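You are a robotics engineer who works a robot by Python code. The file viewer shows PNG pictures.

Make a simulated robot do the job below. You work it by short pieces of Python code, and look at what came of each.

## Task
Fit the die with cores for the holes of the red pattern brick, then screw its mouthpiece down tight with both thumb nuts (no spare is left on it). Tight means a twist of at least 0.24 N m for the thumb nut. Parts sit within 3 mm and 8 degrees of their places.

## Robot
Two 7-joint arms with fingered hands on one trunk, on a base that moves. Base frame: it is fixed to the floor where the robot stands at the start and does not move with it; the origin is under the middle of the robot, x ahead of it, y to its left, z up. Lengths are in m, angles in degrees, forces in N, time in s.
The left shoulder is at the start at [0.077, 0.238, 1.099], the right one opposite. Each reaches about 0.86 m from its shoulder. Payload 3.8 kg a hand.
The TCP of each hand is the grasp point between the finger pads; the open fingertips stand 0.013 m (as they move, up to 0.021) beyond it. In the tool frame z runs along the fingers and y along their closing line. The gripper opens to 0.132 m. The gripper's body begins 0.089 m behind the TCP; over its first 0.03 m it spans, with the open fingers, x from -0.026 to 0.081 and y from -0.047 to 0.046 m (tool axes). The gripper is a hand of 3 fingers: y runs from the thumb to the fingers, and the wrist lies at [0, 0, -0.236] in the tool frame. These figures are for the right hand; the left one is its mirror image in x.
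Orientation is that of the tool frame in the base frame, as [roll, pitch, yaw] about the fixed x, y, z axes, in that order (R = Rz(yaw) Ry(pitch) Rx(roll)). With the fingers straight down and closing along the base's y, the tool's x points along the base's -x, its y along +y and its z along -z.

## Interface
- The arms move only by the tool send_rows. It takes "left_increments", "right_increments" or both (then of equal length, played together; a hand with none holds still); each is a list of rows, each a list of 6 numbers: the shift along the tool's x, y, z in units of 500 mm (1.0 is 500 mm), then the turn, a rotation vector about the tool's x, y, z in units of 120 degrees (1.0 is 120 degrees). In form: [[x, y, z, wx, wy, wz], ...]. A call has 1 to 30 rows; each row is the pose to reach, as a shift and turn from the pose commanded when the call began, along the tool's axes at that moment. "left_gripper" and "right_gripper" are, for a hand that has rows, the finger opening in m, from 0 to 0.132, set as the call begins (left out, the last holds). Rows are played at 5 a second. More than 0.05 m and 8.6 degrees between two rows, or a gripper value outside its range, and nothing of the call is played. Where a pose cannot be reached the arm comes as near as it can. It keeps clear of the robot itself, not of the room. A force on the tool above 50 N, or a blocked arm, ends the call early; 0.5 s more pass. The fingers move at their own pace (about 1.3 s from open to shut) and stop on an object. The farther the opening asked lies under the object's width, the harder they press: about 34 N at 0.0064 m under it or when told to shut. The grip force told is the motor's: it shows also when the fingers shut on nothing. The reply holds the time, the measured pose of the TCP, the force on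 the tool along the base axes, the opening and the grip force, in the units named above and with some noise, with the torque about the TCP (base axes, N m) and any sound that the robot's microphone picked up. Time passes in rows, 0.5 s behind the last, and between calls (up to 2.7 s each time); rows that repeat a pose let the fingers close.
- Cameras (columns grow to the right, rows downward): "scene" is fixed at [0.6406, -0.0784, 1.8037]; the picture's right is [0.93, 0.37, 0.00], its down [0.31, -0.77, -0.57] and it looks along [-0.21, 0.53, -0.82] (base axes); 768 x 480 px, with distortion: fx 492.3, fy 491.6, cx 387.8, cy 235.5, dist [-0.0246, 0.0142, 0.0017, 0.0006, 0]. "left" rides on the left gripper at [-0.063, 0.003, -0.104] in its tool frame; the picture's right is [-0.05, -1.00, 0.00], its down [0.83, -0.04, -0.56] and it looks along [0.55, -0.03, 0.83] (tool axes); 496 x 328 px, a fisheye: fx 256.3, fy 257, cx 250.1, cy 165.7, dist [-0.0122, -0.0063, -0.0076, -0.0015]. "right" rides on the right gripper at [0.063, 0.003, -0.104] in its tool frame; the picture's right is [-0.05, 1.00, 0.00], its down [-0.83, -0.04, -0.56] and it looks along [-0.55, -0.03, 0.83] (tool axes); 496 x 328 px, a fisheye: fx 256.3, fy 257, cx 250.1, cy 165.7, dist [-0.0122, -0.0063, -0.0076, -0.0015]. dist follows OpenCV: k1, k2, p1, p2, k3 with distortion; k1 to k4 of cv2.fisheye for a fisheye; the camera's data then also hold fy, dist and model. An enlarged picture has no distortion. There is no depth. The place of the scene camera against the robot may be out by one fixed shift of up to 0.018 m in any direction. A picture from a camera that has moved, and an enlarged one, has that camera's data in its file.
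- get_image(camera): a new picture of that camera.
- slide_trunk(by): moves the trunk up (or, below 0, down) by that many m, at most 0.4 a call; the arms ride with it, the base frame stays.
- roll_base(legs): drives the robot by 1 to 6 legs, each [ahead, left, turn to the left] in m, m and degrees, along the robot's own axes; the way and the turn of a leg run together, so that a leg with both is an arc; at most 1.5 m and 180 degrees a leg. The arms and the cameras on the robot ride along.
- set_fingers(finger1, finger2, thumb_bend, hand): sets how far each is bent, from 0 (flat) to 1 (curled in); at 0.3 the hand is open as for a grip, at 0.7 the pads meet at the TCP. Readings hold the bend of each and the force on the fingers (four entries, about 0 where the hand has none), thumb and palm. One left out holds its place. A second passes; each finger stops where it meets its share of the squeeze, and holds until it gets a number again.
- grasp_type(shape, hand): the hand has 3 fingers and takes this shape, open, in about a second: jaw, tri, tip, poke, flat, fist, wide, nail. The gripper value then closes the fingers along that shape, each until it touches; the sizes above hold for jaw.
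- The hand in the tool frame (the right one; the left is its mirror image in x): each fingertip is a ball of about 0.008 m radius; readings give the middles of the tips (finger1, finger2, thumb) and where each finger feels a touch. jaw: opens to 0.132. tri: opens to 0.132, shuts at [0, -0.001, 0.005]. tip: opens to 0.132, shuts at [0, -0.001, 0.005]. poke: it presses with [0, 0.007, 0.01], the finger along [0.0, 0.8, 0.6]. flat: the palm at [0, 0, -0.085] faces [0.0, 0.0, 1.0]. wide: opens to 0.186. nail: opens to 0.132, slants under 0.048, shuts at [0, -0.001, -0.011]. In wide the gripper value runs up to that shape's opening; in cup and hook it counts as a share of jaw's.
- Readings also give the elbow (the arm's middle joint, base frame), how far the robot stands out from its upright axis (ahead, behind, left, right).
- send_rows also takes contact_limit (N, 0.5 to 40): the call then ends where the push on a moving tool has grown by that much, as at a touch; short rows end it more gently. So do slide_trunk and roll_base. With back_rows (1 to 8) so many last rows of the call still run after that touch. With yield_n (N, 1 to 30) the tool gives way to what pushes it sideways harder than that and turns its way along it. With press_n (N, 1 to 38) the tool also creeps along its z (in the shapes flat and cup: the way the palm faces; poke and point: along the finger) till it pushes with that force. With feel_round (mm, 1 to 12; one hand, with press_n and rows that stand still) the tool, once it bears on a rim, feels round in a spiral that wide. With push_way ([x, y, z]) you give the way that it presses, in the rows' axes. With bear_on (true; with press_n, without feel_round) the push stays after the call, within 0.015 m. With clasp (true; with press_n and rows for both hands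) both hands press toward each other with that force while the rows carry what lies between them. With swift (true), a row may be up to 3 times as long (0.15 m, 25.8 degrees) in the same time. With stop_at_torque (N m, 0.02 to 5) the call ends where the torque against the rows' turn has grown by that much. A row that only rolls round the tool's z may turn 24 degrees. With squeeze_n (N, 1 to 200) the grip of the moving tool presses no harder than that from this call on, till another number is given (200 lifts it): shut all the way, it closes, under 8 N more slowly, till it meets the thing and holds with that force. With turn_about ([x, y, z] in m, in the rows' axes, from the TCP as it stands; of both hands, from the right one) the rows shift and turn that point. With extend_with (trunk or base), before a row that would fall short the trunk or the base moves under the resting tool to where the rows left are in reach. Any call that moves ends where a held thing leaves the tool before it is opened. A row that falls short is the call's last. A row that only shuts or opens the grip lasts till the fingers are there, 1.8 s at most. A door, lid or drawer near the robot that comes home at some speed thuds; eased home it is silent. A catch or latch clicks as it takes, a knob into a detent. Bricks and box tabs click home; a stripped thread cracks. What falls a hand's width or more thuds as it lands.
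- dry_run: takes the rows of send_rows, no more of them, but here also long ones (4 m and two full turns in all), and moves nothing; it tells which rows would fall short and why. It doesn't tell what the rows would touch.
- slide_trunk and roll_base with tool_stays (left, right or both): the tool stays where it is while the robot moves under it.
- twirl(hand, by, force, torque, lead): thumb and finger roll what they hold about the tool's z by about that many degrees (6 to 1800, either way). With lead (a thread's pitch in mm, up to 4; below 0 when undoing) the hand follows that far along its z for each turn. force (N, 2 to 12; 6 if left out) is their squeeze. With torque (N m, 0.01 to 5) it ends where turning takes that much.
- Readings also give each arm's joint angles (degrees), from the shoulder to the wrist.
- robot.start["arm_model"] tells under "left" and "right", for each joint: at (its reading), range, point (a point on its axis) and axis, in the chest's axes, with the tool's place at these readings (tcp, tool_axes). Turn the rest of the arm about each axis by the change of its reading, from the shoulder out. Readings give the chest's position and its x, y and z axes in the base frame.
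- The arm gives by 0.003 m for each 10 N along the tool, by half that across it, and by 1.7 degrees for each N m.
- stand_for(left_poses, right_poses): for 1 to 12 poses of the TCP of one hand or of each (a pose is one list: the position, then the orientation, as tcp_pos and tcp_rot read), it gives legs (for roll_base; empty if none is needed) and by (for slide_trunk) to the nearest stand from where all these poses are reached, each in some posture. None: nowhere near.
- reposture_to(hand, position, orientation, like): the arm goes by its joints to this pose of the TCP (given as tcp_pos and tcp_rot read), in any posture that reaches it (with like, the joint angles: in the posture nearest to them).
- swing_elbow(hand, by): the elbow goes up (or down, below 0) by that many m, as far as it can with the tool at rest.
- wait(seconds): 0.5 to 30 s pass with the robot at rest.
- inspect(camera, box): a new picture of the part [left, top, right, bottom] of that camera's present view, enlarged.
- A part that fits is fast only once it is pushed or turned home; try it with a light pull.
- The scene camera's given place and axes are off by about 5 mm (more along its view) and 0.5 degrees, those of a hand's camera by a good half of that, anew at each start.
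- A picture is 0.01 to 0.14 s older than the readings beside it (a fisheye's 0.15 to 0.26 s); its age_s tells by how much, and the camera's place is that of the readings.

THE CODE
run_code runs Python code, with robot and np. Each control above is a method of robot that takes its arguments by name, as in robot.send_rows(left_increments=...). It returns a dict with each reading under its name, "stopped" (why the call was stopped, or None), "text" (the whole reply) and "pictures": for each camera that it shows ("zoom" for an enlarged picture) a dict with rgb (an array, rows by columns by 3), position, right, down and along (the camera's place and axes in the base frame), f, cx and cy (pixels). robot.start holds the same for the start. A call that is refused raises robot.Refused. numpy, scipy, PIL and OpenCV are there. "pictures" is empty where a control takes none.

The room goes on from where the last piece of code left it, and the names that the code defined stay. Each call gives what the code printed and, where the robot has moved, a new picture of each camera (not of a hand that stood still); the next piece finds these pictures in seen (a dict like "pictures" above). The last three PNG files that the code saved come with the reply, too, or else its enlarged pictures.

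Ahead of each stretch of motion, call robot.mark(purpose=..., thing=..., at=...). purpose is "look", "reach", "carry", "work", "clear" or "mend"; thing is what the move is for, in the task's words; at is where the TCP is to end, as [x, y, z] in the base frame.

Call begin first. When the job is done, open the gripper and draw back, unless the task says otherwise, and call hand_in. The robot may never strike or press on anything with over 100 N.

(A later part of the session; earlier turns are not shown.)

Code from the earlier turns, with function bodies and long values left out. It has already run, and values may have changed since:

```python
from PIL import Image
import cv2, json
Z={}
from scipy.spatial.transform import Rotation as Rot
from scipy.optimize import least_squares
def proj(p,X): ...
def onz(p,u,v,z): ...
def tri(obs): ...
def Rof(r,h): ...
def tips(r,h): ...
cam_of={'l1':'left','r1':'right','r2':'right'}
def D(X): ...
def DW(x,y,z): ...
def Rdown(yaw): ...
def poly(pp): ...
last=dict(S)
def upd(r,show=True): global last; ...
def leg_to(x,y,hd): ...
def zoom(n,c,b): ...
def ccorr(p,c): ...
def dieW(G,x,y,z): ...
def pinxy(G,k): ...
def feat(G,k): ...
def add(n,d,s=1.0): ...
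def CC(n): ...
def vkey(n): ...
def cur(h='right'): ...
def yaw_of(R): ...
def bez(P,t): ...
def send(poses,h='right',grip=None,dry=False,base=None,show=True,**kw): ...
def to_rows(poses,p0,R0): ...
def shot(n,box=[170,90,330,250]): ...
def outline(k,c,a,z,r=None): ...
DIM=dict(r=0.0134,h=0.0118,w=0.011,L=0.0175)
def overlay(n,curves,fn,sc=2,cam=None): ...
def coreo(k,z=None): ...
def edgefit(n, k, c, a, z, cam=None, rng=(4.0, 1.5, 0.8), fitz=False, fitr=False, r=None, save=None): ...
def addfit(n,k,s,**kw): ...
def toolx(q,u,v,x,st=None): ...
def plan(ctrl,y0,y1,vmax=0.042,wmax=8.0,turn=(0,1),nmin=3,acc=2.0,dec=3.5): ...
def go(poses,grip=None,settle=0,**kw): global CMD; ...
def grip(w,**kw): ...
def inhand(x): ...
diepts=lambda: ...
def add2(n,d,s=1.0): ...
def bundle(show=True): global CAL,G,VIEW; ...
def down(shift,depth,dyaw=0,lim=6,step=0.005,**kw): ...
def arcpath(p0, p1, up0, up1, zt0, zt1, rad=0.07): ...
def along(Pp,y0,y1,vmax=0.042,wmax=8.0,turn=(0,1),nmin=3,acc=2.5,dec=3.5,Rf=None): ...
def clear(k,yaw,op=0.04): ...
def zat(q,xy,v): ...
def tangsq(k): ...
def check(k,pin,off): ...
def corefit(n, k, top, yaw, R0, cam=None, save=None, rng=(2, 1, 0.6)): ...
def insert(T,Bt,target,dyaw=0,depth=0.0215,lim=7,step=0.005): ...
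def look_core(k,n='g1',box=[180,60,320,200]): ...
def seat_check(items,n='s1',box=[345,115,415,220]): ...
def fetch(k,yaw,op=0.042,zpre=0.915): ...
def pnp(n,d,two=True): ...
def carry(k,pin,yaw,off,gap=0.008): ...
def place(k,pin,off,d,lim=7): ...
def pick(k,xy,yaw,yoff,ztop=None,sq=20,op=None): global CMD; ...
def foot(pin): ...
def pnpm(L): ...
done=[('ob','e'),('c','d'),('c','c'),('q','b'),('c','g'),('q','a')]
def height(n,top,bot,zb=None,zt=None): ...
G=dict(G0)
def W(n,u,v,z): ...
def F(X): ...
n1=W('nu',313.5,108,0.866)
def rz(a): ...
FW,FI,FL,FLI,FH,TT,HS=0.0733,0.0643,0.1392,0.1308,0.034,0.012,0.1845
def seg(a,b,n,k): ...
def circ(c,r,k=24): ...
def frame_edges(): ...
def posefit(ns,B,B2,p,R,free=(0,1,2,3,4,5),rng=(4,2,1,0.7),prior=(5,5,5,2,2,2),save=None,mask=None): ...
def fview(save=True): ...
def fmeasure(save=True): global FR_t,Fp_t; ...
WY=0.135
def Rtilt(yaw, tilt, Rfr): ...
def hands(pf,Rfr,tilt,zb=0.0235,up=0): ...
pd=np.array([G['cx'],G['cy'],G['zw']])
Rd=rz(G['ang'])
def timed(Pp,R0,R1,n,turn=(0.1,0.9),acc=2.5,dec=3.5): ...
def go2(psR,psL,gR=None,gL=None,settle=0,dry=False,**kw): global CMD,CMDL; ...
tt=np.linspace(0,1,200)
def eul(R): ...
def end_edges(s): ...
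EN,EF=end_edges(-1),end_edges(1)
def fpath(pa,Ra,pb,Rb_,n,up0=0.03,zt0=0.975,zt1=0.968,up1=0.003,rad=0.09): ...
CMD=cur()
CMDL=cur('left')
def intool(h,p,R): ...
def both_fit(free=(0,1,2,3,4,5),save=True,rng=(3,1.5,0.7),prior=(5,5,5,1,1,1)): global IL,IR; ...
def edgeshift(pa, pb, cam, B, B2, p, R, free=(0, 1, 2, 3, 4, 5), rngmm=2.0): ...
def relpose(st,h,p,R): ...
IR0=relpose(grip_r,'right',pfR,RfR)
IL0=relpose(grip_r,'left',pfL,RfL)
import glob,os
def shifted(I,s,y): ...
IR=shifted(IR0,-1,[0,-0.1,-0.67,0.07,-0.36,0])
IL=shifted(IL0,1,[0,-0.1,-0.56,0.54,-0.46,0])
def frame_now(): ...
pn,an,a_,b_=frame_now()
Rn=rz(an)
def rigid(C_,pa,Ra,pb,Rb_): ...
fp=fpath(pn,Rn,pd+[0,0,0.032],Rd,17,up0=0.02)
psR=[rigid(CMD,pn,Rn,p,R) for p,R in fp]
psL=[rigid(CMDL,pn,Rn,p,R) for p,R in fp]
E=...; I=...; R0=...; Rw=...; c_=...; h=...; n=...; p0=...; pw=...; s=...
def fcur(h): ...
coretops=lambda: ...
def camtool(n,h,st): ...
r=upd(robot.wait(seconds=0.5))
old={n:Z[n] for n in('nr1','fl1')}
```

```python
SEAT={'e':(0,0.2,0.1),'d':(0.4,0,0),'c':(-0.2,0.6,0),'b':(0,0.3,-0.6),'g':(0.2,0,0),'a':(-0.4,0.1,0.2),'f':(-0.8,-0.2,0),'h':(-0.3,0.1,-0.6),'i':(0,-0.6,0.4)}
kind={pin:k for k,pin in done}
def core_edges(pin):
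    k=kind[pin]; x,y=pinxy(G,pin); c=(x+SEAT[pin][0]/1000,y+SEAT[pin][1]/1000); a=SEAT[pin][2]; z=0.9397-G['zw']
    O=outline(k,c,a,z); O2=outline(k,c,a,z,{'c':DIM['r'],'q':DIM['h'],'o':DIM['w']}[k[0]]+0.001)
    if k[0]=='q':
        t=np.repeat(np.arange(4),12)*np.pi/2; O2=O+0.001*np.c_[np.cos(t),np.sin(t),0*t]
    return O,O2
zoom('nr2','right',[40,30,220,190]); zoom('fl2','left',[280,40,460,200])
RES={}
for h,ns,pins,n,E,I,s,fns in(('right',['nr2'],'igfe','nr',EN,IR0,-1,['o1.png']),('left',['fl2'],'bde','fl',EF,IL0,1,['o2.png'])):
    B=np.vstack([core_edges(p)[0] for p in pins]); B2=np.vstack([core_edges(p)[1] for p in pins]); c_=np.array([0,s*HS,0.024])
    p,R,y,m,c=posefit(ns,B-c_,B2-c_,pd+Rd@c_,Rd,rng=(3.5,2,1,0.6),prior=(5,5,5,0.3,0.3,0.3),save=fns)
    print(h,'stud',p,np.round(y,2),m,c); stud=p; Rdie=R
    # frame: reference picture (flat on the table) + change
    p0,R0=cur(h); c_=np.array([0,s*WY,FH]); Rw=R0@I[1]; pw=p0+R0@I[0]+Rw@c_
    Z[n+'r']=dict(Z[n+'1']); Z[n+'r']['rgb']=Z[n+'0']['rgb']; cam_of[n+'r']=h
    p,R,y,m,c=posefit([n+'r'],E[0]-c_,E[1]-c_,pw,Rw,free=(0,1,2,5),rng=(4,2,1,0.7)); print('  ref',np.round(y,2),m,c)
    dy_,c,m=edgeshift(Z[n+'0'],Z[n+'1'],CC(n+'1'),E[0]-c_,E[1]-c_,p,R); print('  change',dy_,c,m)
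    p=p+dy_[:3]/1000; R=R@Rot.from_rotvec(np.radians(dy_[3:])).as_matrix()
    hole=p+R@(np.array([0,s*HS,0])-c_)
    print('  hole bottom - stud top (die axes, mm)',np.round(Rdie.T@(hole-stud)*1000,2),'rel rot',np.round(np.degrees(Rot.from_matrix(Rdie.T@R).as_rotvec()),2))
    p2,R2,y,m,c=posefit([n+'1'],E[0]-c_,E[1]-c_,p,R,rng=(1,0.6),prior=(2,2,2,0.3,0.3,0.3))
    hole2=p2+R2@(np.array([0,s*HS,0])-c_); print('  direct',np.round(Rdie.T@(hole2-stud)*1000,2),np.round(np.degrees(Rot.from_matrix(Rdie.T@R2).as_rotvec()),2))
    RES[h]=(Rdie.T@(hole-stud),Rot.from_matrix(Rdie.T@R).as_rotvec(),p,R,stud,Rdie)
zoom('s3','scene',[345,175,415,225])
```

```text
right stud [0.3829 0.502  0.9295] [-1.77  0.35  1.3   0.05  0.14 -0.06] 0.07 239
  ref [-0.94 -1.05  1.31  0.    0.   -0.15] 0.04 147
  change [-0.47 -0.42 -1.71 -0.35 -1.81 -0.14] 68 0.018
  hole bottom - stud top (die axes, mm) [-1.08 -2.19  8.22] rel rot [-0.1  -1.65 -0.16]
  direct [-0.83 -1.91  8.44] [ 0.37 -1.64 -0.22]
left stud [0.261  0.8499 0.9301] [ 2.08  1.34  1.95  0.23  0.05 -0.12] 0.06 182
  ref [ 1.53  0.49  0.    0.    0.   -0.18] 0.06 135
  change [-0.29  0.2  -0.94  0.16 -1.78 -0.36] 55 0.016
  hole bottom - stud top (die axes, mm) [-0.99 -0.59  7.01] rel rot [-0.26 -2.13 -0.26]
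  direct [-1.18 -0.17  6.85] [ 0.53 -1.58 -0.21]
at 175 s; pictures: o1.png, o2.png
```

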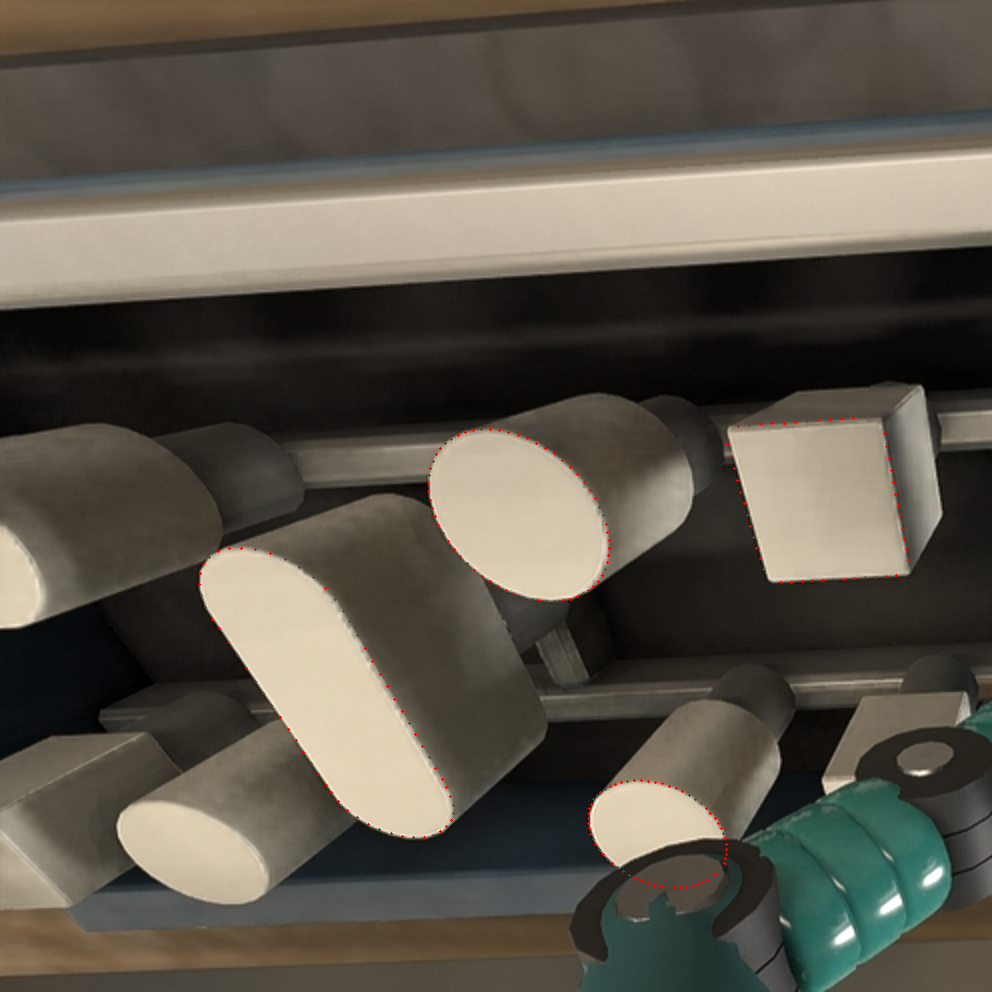

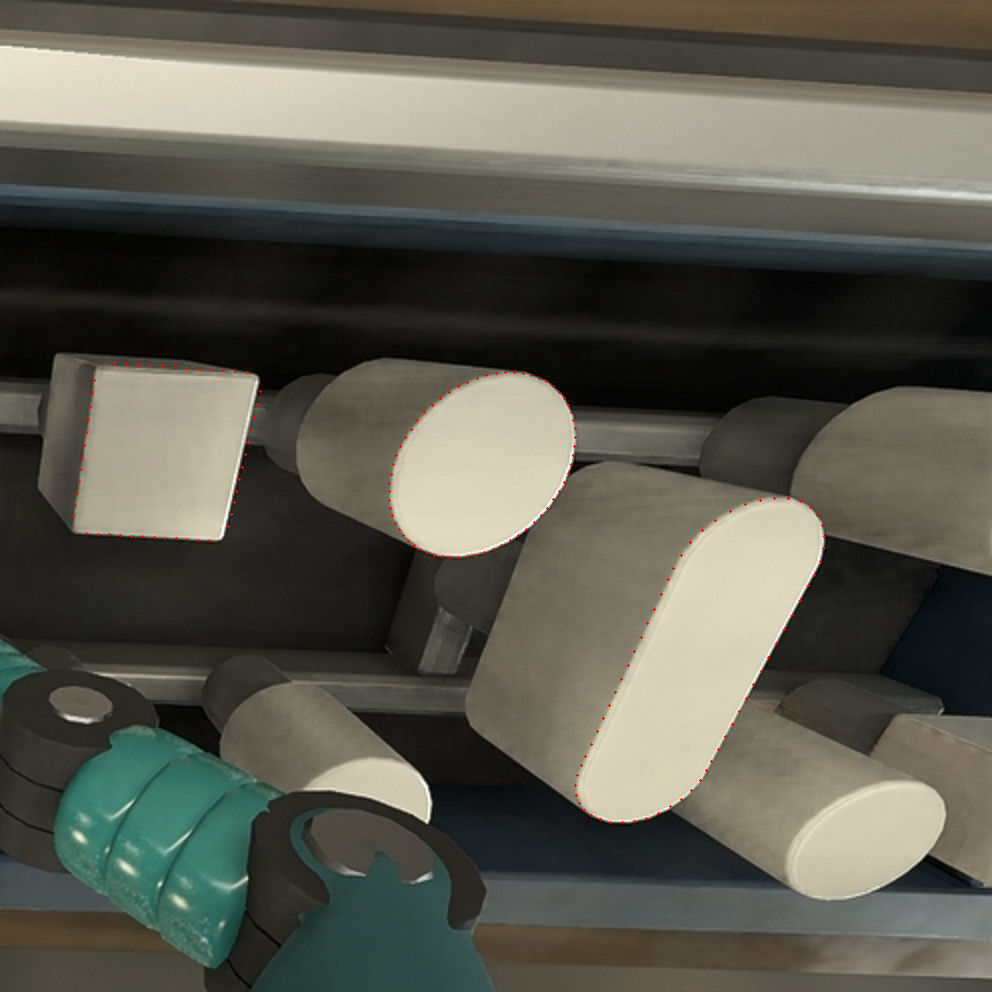

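```python
pn=pd+Rd@np.array([-0.001,-0.0012,0.0243+0.0076]); Rn=Rd@Rot.from_euler('y',-1.7,degrees=True).as_matrix()
zs=[0.030,0.027,0.023,0.018,0.013,0.008,0.003,-0.002,-0.005]
psR=[rigid(CMD,pn,Rn,pd+[0,0,z],Rd) for z in zs]; psL=[rigid(CMDL,pn,Rn,pd+[0,0,z],Rd) for z in zs]
z0=(last['right_tcp_pos'][2],last['left_tcp_pos'][2])
r=go2(psR,psL,contact_limit=7)
print('down',round((z0[0]-r['right_tcp_pos'][2])*1000,1),round((z0[1]-r['left_tcp_pos'][2])*1000,1))
zoom('nr1','right',[130,0,380,250]); zoom('fl1','left',[120,0,370,250]); zoom('s3','scene',[335,105,425,225])
```

```text
t 177.4 stop: stopped in row 9 (left hand): the force on the tool changed by as much as was asked; the commanded pose now lies on the row's line, as far along as the tool got | tcp [0.3694, 0.5469, 0.9351] [179.9, 1.7, 19.9] F [-1.6, -0.8, -10.6] T [-0.02, -0.1, -0.01] w 0.0067 g 34.0
   left [0.2787, 0.8035, 0.9333] [180.0, 4.7, -160.1] F [-2.3, -0.5, -10.3] T [0.06, 0.02, 0.01] w 0.0056 g 33.6 | means None None
down 30.3 31.7
at 177 s; pictures: scene, right, left, 283_zoom.png, 284_zoom.png, 285_zoom.png
```

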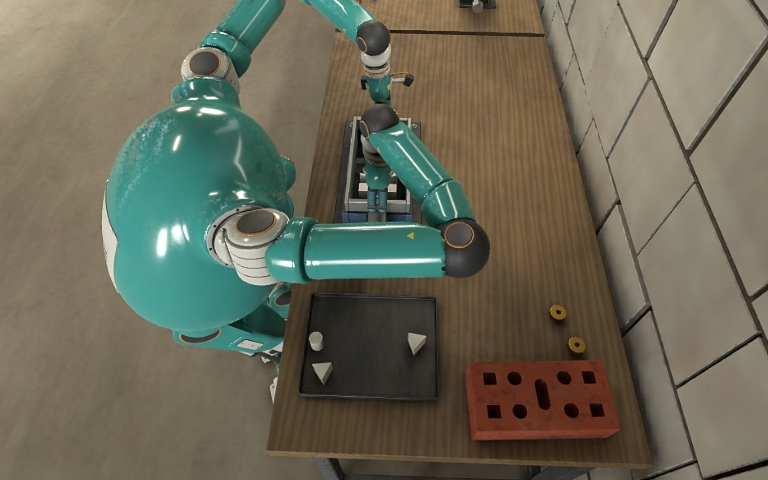

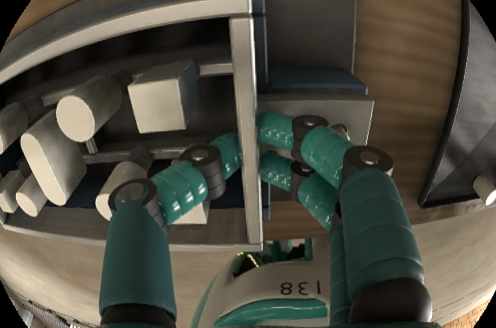

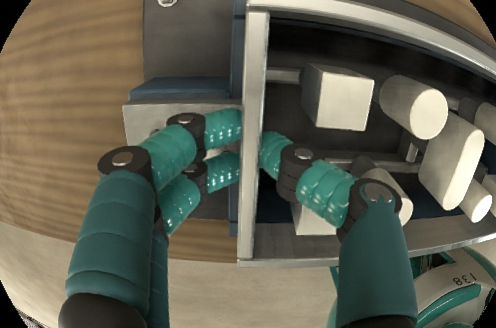

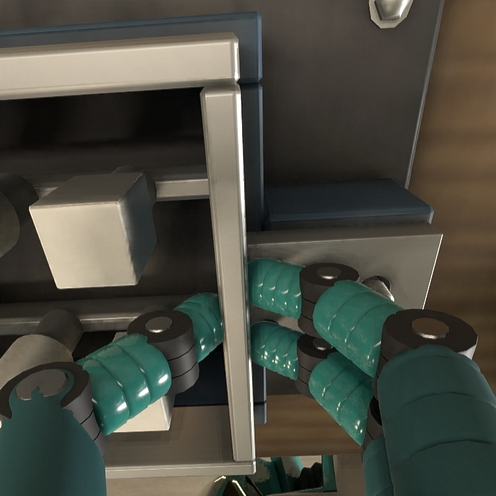

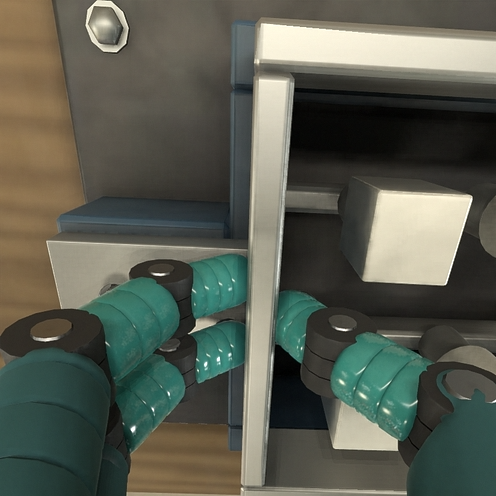

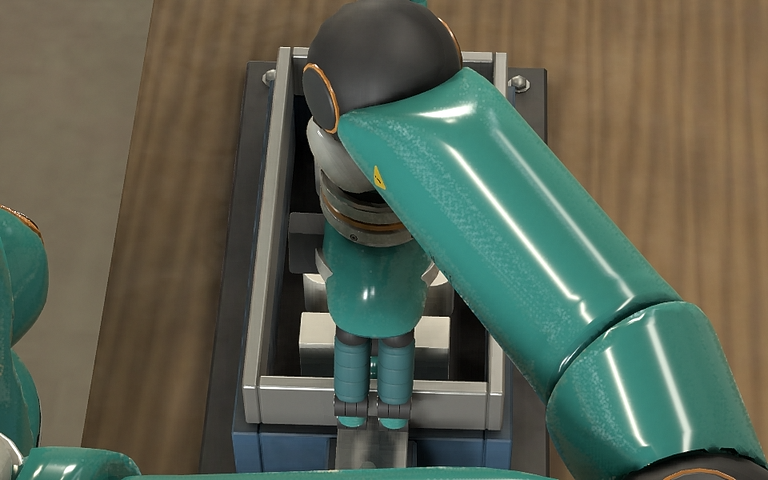

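```python
zs=(0.002,0.004,0.005)
r=go2([(CMD[0]-[0,0,z],CMD[1]) for z in zs],[(CMDL[0]-[0,0,z],CMDL[1]) for z in zs])
```

```text
t 178.1 stop: None | tcp [0.3701, 0.5454, 0.9347] [-179.9, 1.5, 19.8] F [0.9, 2.0, 3.6] T [-0.06, -0.07, 0.0] w 0.0068 g 34.2
   left [0.2786, 0.8035, 0.9328] [179.9, 4.7, -160.0] F [1.0, 0.7, 0.8] T [0.09, -0.04, 0.04] w 0.0057 g 33.6 | means None None
at 178 s; pictures: scene
```

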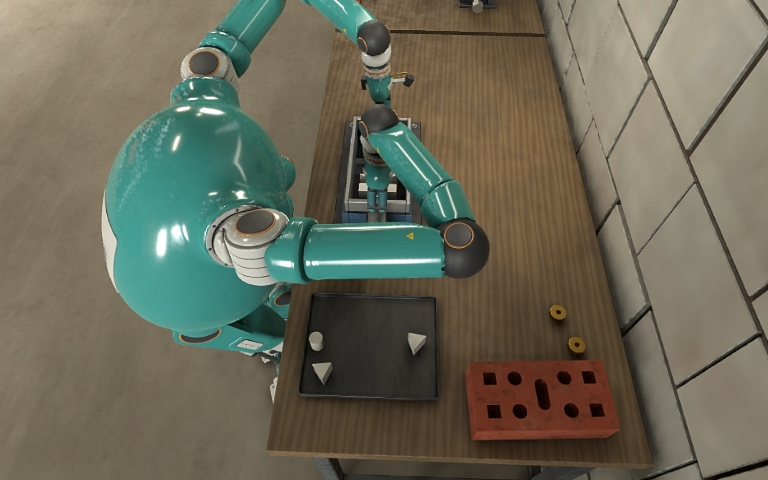

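```python
CMD=cur(); CMDL=cur('left')
NY=105
tgR=np.array([n1[0],n1[1],0.900]); tgL=DW(-0.21,0.36,1.03)
psR=[CMD]+timed(arcpath(CMD[0],tgR,0.02,0.003,0.985,0.96),CMD[1],Rdown(NY),18,turn=(0.08,0.92))
psL=[CMDL]+timed(bez([CMDL[0],CMDL[0]+[0,0,0.07],CMDL[0]+[0,0,0.10],tgL],tt),CMDL[1],Rdown(215),18,turn=(0.15,1))
print(np.array([D(p) for p,R in psL]).round(0).T[:,:8]); print(max(np.degrees(Rot.from_matrix(a[1].T@b_[1]).magnitude()) for a,b_ in zip(psR,psR[1:])))
r=go2(psR,psL,dry=True)
if 'every row' in r['text']:
    robot.mark(purpose='reach',thing='thumb nut',at=[float(n1[0]),float(n1[1]),0.866])
    r=go2(psR,psL,gR=0.024,gL=0.024)
    r=upd(robot.grasp_type(shape='tip',hand='right')); print(r['right_fingertips'],r['right_bend'],r['right_joint angles'])
    zoom('s3','scene',[325,100,435,255])
```

```text
[[   3.    3.    3.    1.   -9.  -23.  -39.  -55.]
 [ 135.  135.  135.  138.  148.  163.  180.  197.]
 [ 933.  938.  952.  976.  996. 1009. 1016. 1021.]]
6.740391709604353
every row is in reach
left fingertips at the last pose, as now bent (base frame): [[0.006, 0.958, 1.022], [-0.013, 0.944, 1.022], [0.008, 0.935, 1.024]]
right fingertips at the last pose, as now bent (base frame): [[0.817, 0.486, 0.889], [0.823, 0.463, 0.889], [0.802, 0.469, 0.89]]
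t 185.2 stop: None | tcp [0.8112, 0.4708, 0.8932] [-179.7, 0.0, 105.3] F [0.3, 0.2, -0.6] T [0.0, -0.01, 0.01] w 0.026 g 0.0
   left [0.0018, 0.9433, 1.0273] [-179.8, -0.4, -145.0] F [-0.5, -0.4, 0.3] T [-0.02, -0.03, -0.01] w 0.0236 g 0.1 | means None None
t 186.1 stop: None | tcp [0.811, 0.4711, 0.8933] [-179.7, 0.0, 105.3] F [0.7, 0.4, -0.1] T [0.01, -0.02, -0.02] w 0.1307 g 0.1
[[0.0127, 0.0721, 0.0044], [-0.0115, 0.0716, 0.0062], [0.0003, -0.0751, 0.0035]] [0.31, 0.31, 0.32] [92.9, 70.4, -62.6, 58.5, -89.9, 92.2, -142.4]
at 186 s; pictures: scene, right, left, 292_zoom.png
```

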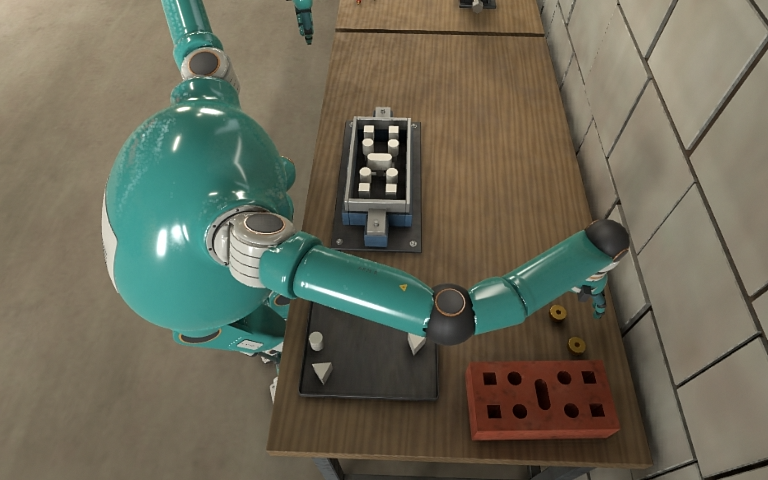

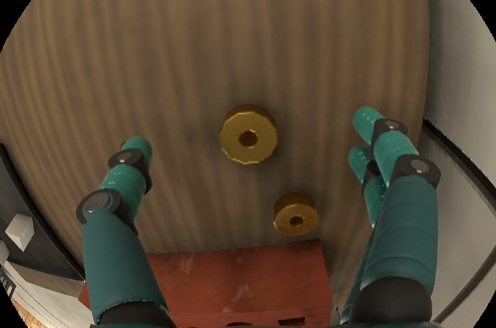

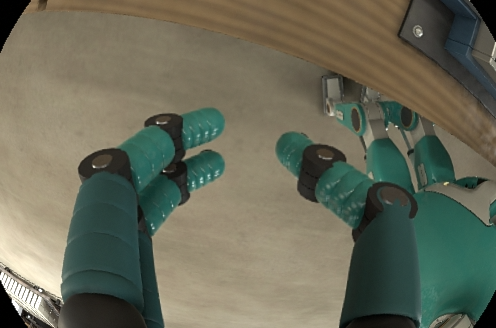

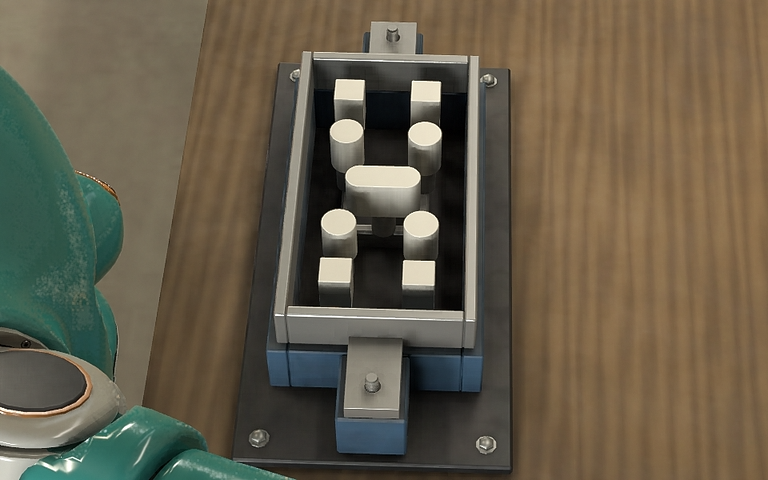

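```python
zoom('s4','scene',[352,195,402,250]); zoom('s5','scene',[360,100,405,130])
q=CC('s3')
def sfit():
    L=[]
    for s in(-1,1):
        L.append(seg([s*FW,-0.135,FH],[s*FW,0.135,FH],[s,0,0],40))
        L.append(seg([s*0.0196,-0.20,TT],[s*0.0196,-0.15,TT],[s,0,0],10)); L.append(seg([s*0.0196,0.20,TT],[s*0.0196,0.165,TT],[s,0,0],8))
    L.append(seg([-0.06,FL,FH],[0.06,FL,FH],[0,1,0],20)); L.append(seg([-0.016,0.2042,TT],[0.016,0.2042,TT],[0,1,0],10)); L.append(seg([-0.016,-0.2042,TT],[0.016,-0.2042,TT],[0,-1,0],10))
    L.append(seg([-0.06,-0.1304,FH],[0.06,-0.1304,FH],[0,1,0],20))
    B=np.vstack([a for a,b in L]);B2=np.vstack([b for a,b in L])
    p,R,y,m,c=posefit(['s3'],B,B2,pd,Rd,free=(0,1,5),rng=(2.5,1.2,0.7)); print('mouthpiece off (mm)',np.round(Rd.T@(p-pd)*1000,2),'turn',round(y[5],2),m,c)
sfit()
zoom('k1','right',[195,80,305,190])
x,m,c=edgefit('k1','n',n1[:2],0,0.866,r=0.0166,fitz=True,rng=(5,3,1.5,0.8),save='o1.png'); print(x,m,c,inhand(x))
```

```text
mouthpiece off (mm) [-0.05  0.46  0.  ] turn -0.01 0.02 178
[0.8097 0.466  0.     0.8716 0.0166] 0.14 64 (array([-0.0046, -0.0025,  0.0218]), np.float64(-105.29999999999998))
at 186 s; pictures: o1.png
```

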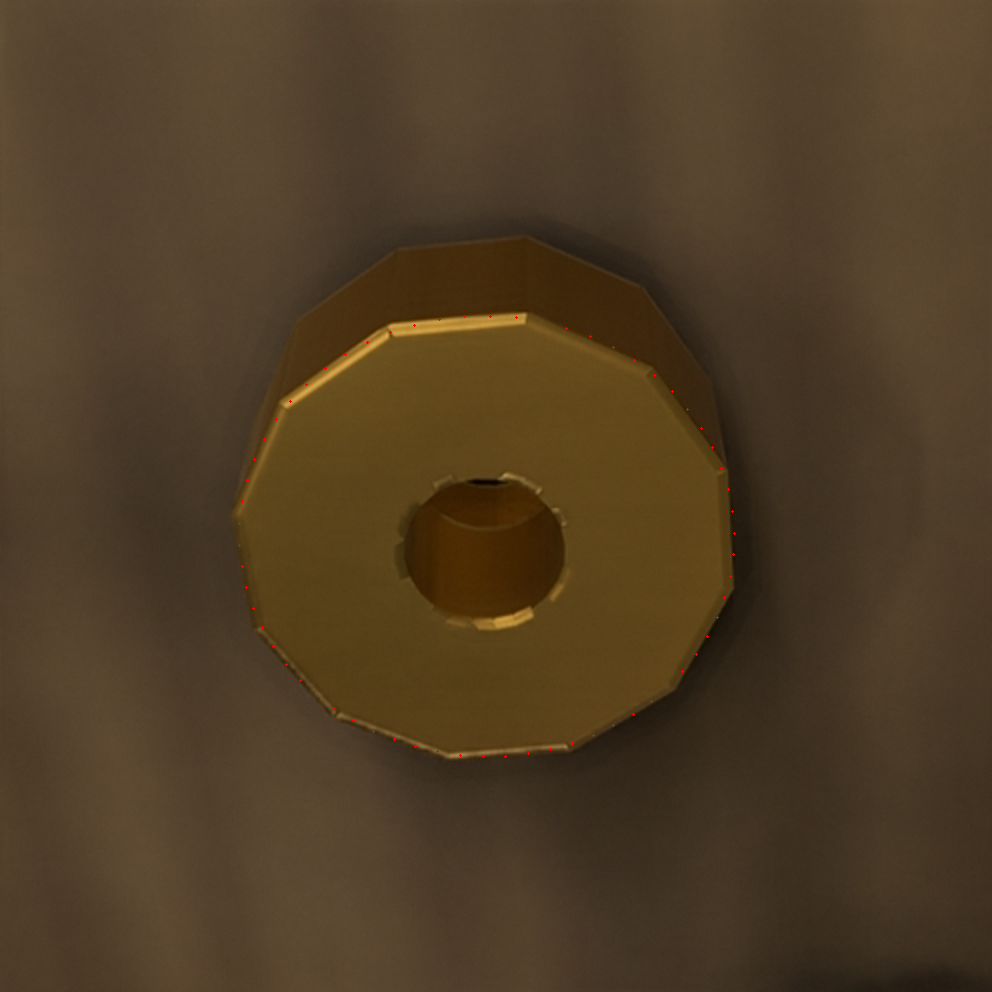

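```python
print(tri([(CC('nu'),313.5,108),(CC('k1'),242,274.5)]))
for z in(0.866,0.868,0.870,0.872):
    X=onz(CC('k1'),263.5,156.5,z); zb_=least_squares(lambda v: proj(CC('k1'),[X[0],X[1],v[0]])[0,1]-118,[0.85]).x[0]
    xs=edgefit('nu','n',W('nu',313.5,108,z)[:2],0,z,r=0.0166,fitr=True,rng=(1.5,0.8))[0]; xk=edgefit('k1','n',onz(CC('k1'),242,274.5,z)[:2],0,z,r=0.0166,fitr=True,rng=(1.5,0.8))[0]
    print(z,'bottom',round(zb_,4),'scene',xs,'hand',xk)
print(tri([(CC('nu'),313.5,108),(CC('nv'),352,358)]),tri([(CC('nu'),458,360),(CC('nv'),362,440)]))
print(camtool('k1','right',last))
r_=robot.dry_run(right_increments=[[0]*6]); print(r_['text'],tips(last,'right'))
```

```text
(array([0.8098, 0.4659, 0.8715]), [np.float64(0.1), np.float64(0.1)])
0.866 bottom 0.8516 scene [0.8107 0.4691 0.     0.866  0.0166] hand [0.8103 0.4631 0.     0.866  0.0173]
0.868 bottom 0.8538 scene [0.8103 0.4679 0.     0.868  0.0166] hand [0.8101 0.4641 0.     0.868  0.0171]
0.87 bottom 0.856 scene [0.81   0.4667 0.     0.87   0.0165] hand [0.8099 0.4652 0.     0.87   0.0168]
0.872 bottom 0.8582 scene [0.8096 0.4655 0.     0.872  0.0165] hand [0.8097 0.4662 0.     0.872  0.0165]
(array([0.8096, 0.4645, 0.8746]), [np.float64(0.4), np.float64(0.4)]) (array([0.8579, 0.407 , 0.8744]), [np.float64(0.5), np.float64(0.5)])
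(array([  63.4,    2.9, -104.7]), array([-0.5548, -0.0282,  0.8316]))
every row is in reach
right fingertips at the last pose, as now bent (base frame): [[0.879, 0.503, 0.888], [0.885, 0.479, 0.887], [0.74, 0.452, 0.889]] [[0.8772 0.5024 0.8885]
 [0.8831 0.4789 0.8867]
 [0.7385 0.4516 0.8902]]
at 186 s; pictures: scene
```

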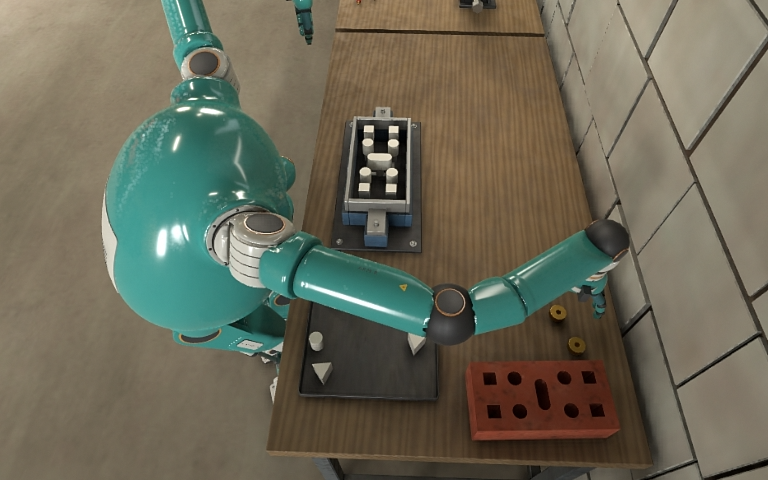

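```python
NZ=0.8715; n1=np.array([0.8098,0.4659,NZ]); n2=W('nu',458,360,NZ); print(n2)
CMD=cur(); p0,R0=CMD
tg=np.array([n1[0],n1[1],0.8698])
ps=plan([p0,[tg[0],tg[1],p0[2]-0.003],tg+[0,0,0.012],tg],yaw_of(R0),NY,vmax=0.008)
robot.mark(purpose='reach',thing='thumb nut',at=[float(v) for v in tg])
r=go(ps,grip=0.048,settle=1); print(len(ps),r['right_fingertips'])
zoom('k1','right',[185,90,325,230])
x,m,c=edgefit('k1','n',n1[:2],0,NZ,r=0.01655,fitz=True,rng=(4,2,1,0.8),save='o1.png'); print(x,m,c,inhand(x))
```

```text
[0.8582 0.4081 0.8715]
t 188.0 stop: None | tcp [0.8091, 0.4679, 0.8687] [179.8, -0.1, 104.9] F [-0.2, -0.2, -0.1] T [0.02, 0.01, -0.03] w 0.0476 g 0.1
6 [[0.0118, 0.0303, 0.0042], [-0.0116, 0.0301, 0.0048], [-0.0004, -0.0339, 0.0043]]
[0.8107 0.4651 0.     0.873  0.0165] 0.14 64 (array([-0.0031,  0.0009, -0.0043]), np.float64(-104.90000000000002))
at 188 s; pictures: scene, right, o1.png
```

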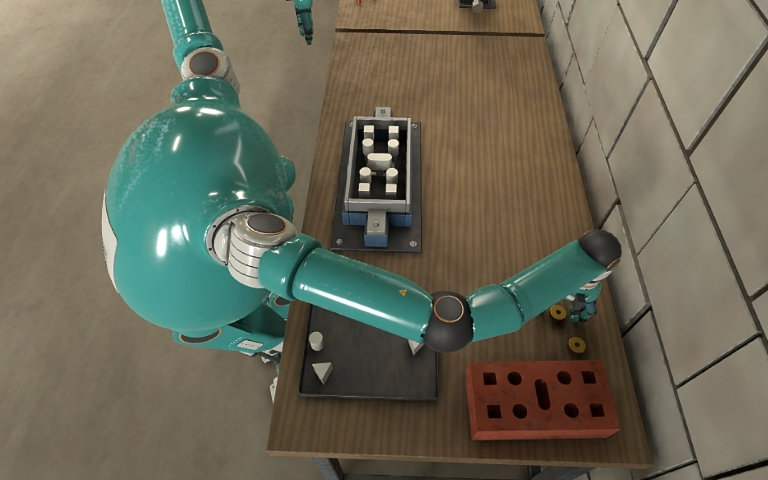

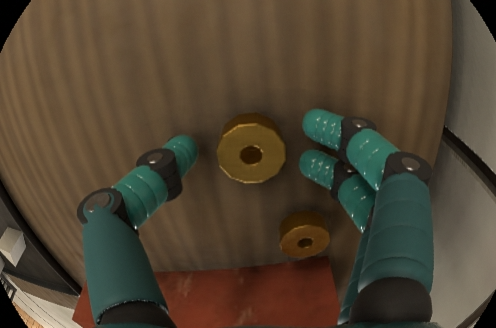

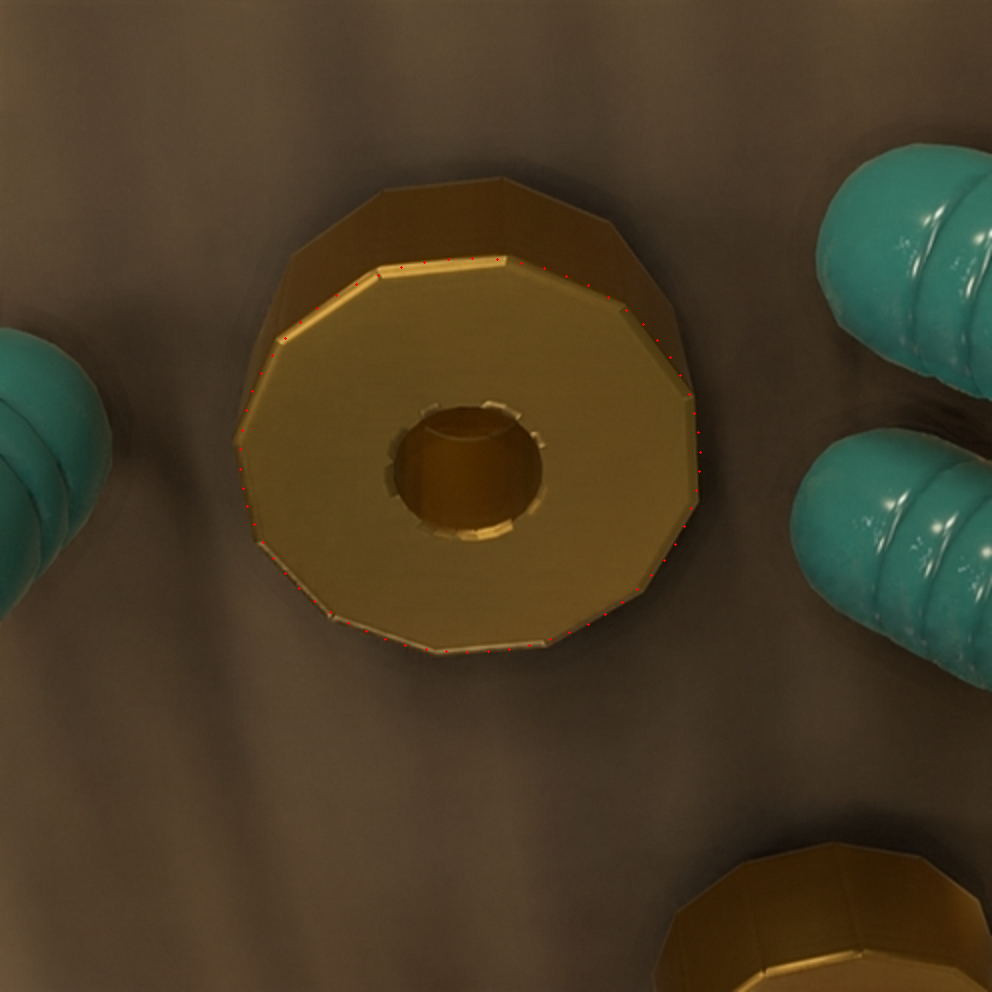

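```python
r=robot.get_image(camera='scene'); Image.fromarray(np.array(r['pictures']['scene']['rgb'])).resize((1536,960),Image.BICUBIC).save('a.png')
r=robot.get_image(camera='right'); Image.fromarray(np.array(r['pictures']['right']['rgb'])).resize((992,656),Image.BICUBIC).save('b.png')
zoom('st0','scene',[325,100,435,255]); Image.fromarray(np.array(Z['st0']['rgb'])).save('c.png')
print(robot.dry_run(right_increments=[[0]*6])['text'])
```

```text
every row is in reach
right fingertips at the last pose, as now bent (base frame): [[0.837, 0.486, 0.865], [0.843, 0.463, 0.865], [0.778, 0.458, 0.866]]
at 188 s; pictures: scene, a.png, b.png, c.png
```

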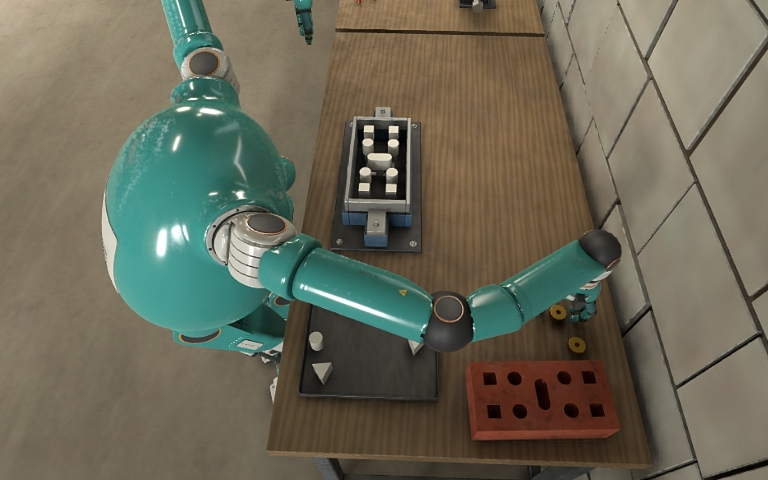

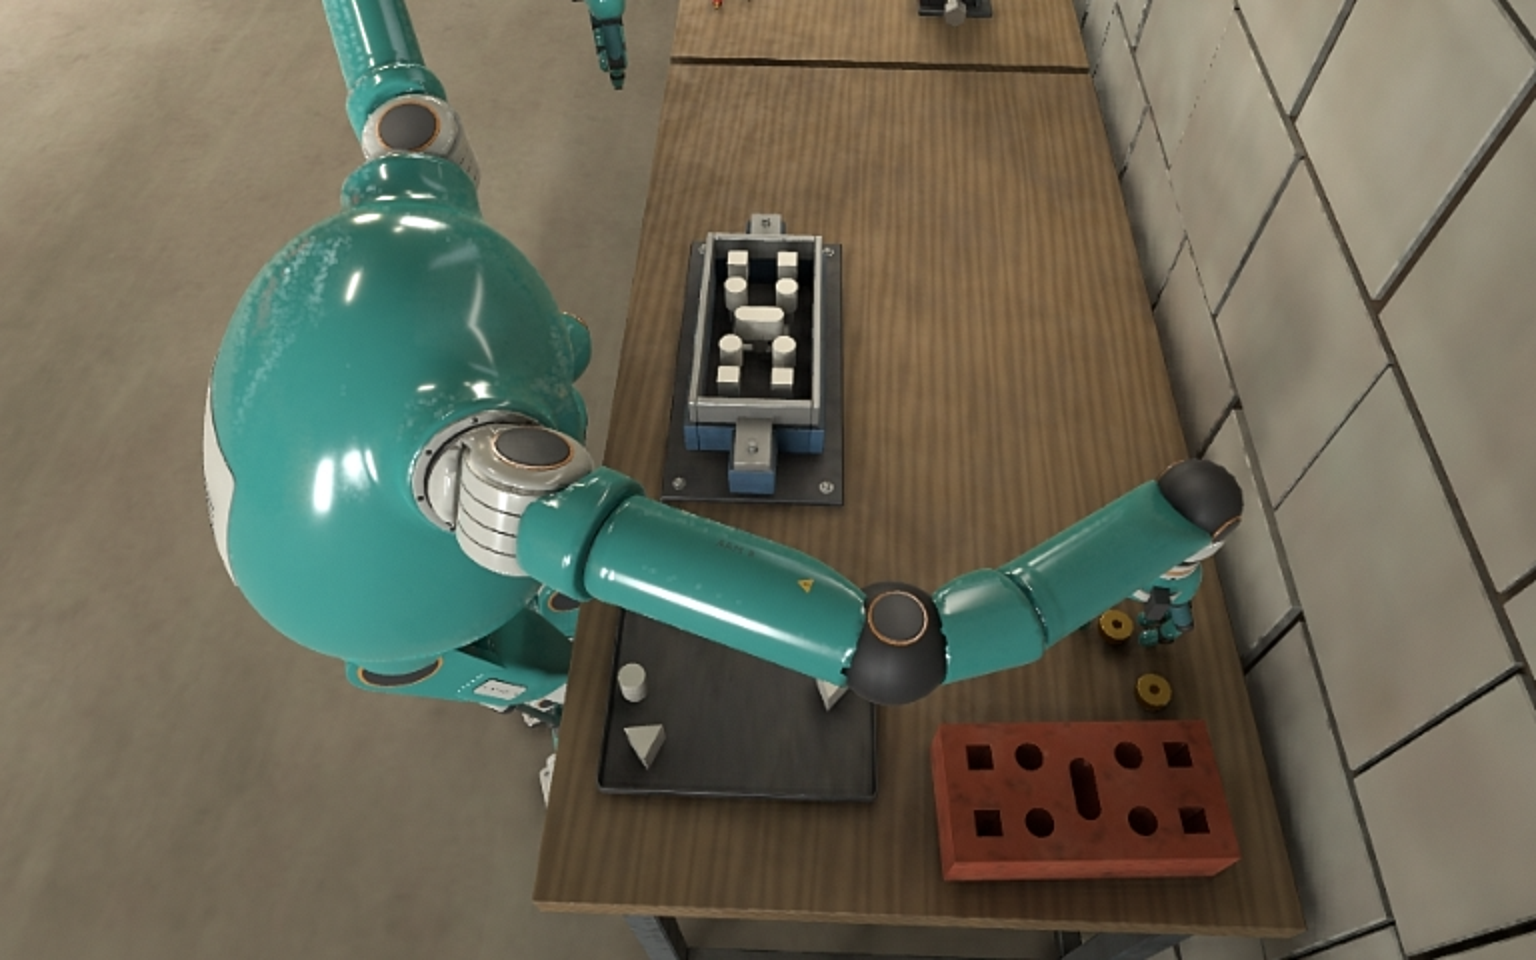

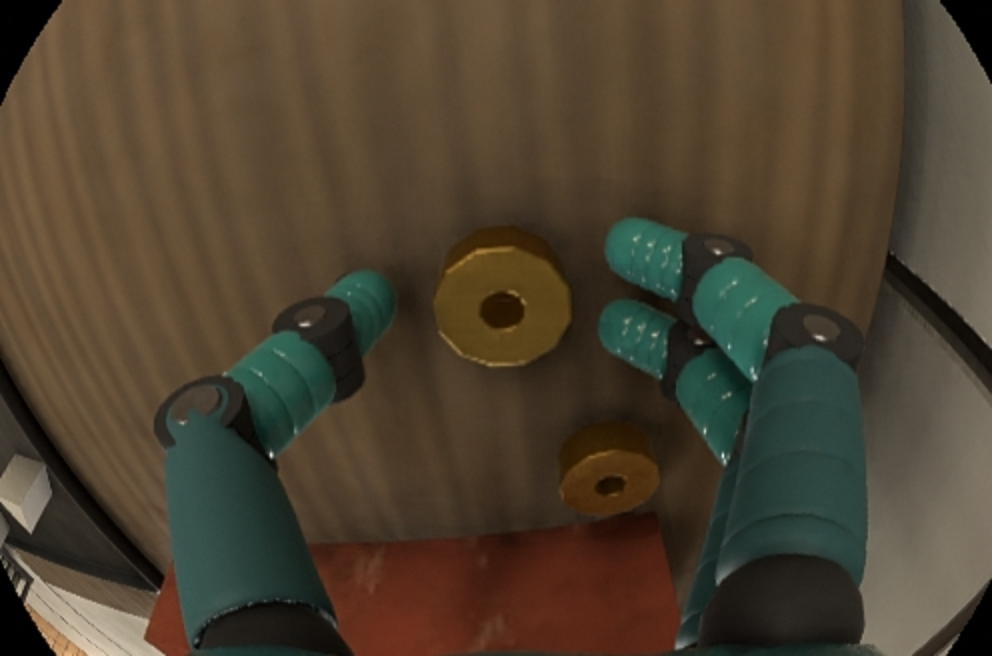

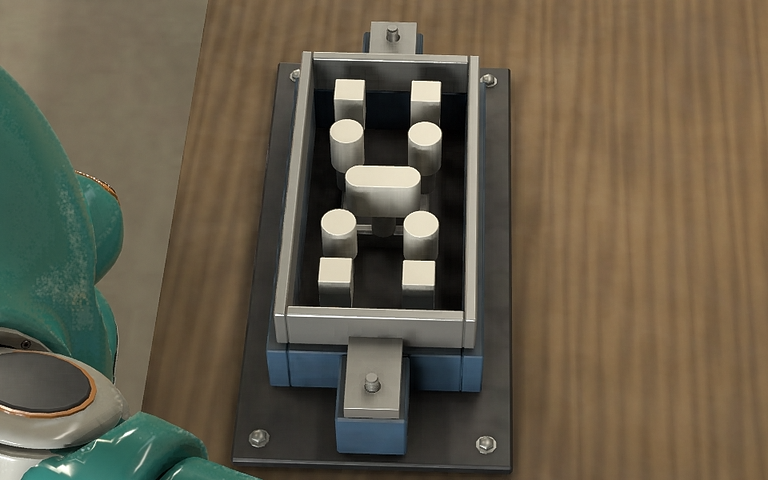

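```python
robot.mark(purpose='reach',thing='thumb nut',at=[0.8098,0.4659,0.8695])
p,R=CMD
pn_=p+R@np.array([-0.0015,0,0])
r=go([(pn_,R)]*4,grip=0.0,squeeze_n=12)
print(r['right_fingertips'],r['right_finger forces'],[ (k,r[k]) for k in r if 'touch' in k or 'sound' in k])
zoom('g1','right',[170,90,340,220]); 
x,res,nn=edgefit('g1','n',n1[:2],0,NZ,r=0.01655,fitz=True,save='o1.png'); print(x,res,nn,inhand(x))
```

```text
t 189.3 stop: None | tcp [0.812, 0.4646, 0.8703] [179.8, -0.1, 104.9] F [0.5, -0.1, 0.1] T [0.04, 0.0, -0.01] w 0.0283 g 4.9
[[0.012, 0.0213, 0.0056], [-0.0124, 0.0177, 0.0053], [-0.0009, -0.0259, 0.0041]] [0.0, 1.0, 0.1, 0.1, 0.6, 0.0] [('right_touch', [None, [-0.0064, 0.0132, 0.0048], [-0.0008, -0.0173, 0.004]])]
[0.8104 0.4672 0.     0.873  0.0165] 0.1 64 (array([ 0.003 , -0.0009, -0.0026]), np.float64(-104.90000000000002))
at 189 s; pictures: scene, right, o1.png
```

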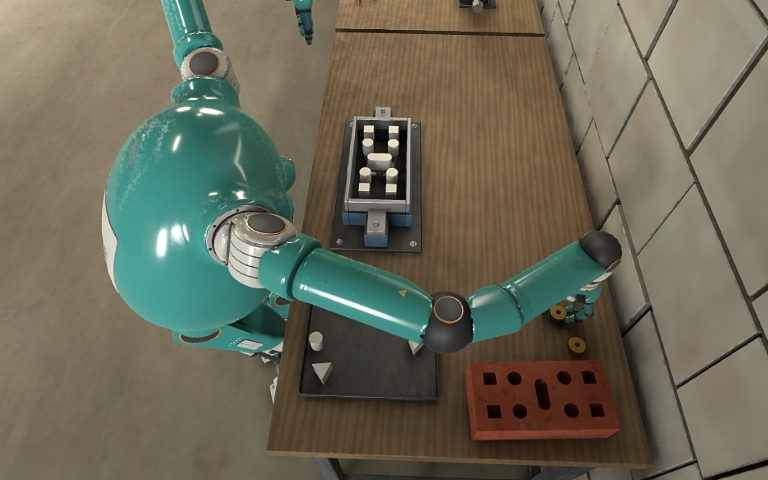

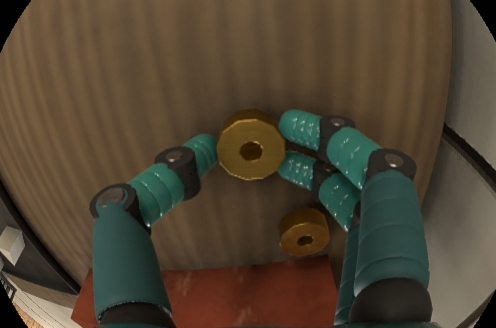

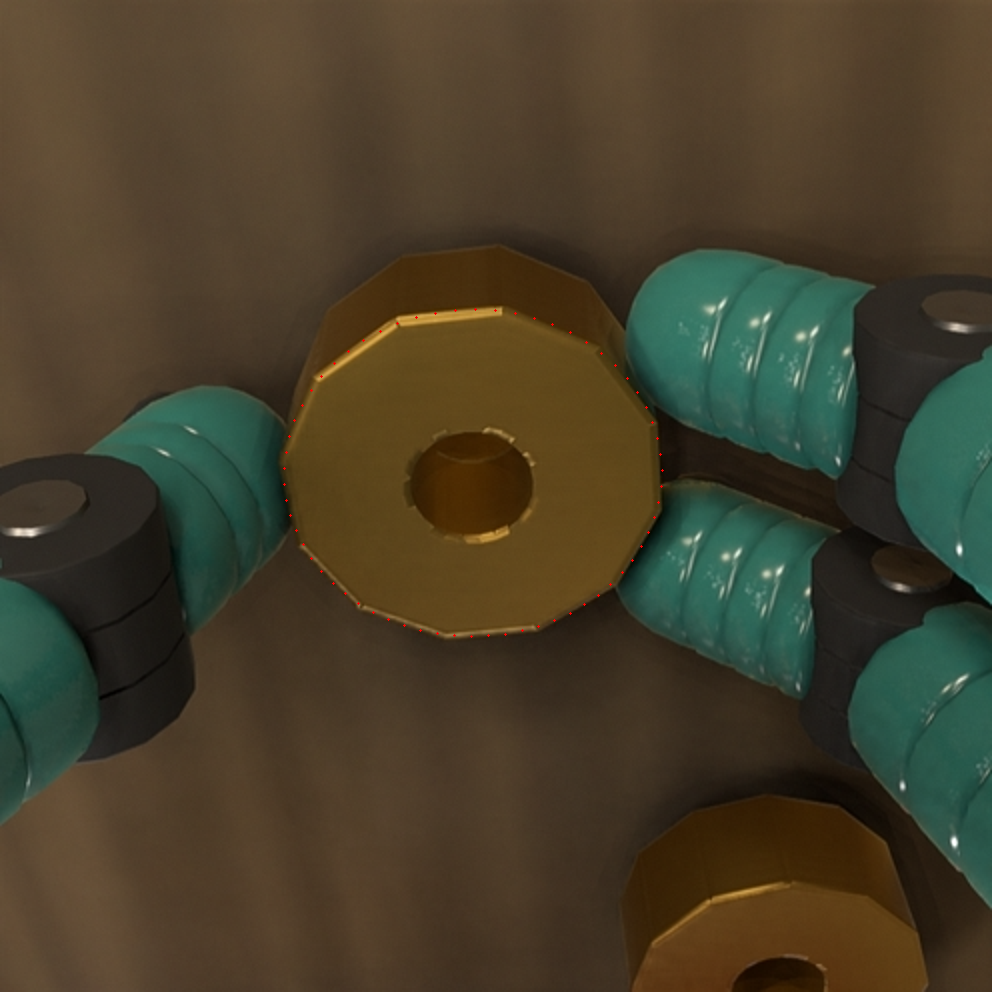

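```python
r=robot.get_image(camera='right'); print(r['text'][:1500]); print(r.keys())
zoom('g1','right',[170,90,340,220]); 
x,res,nn=edgefit('g1','n',n1[:2],0,NZ,r=0.01655,fitz=True,save='o1.png'); print(x,res,nn,inhand(x))
print(feat(G,'stf'),feat(G,'stn'))
```

```text
taken
dict_keys(['stopped', 'text', 'taken', 'pictures'])
[0.8104 0.4672 0.     0.8729 0.0165] 0.1 62 (array([ 0.0029, -0.0009, -0.0026]), np.float64(-104.90000000000002))
[0.2588 0.8488 0.9285] [0.3848 0.5014 0.9285]
at 189 s; pictures: o1.png
```

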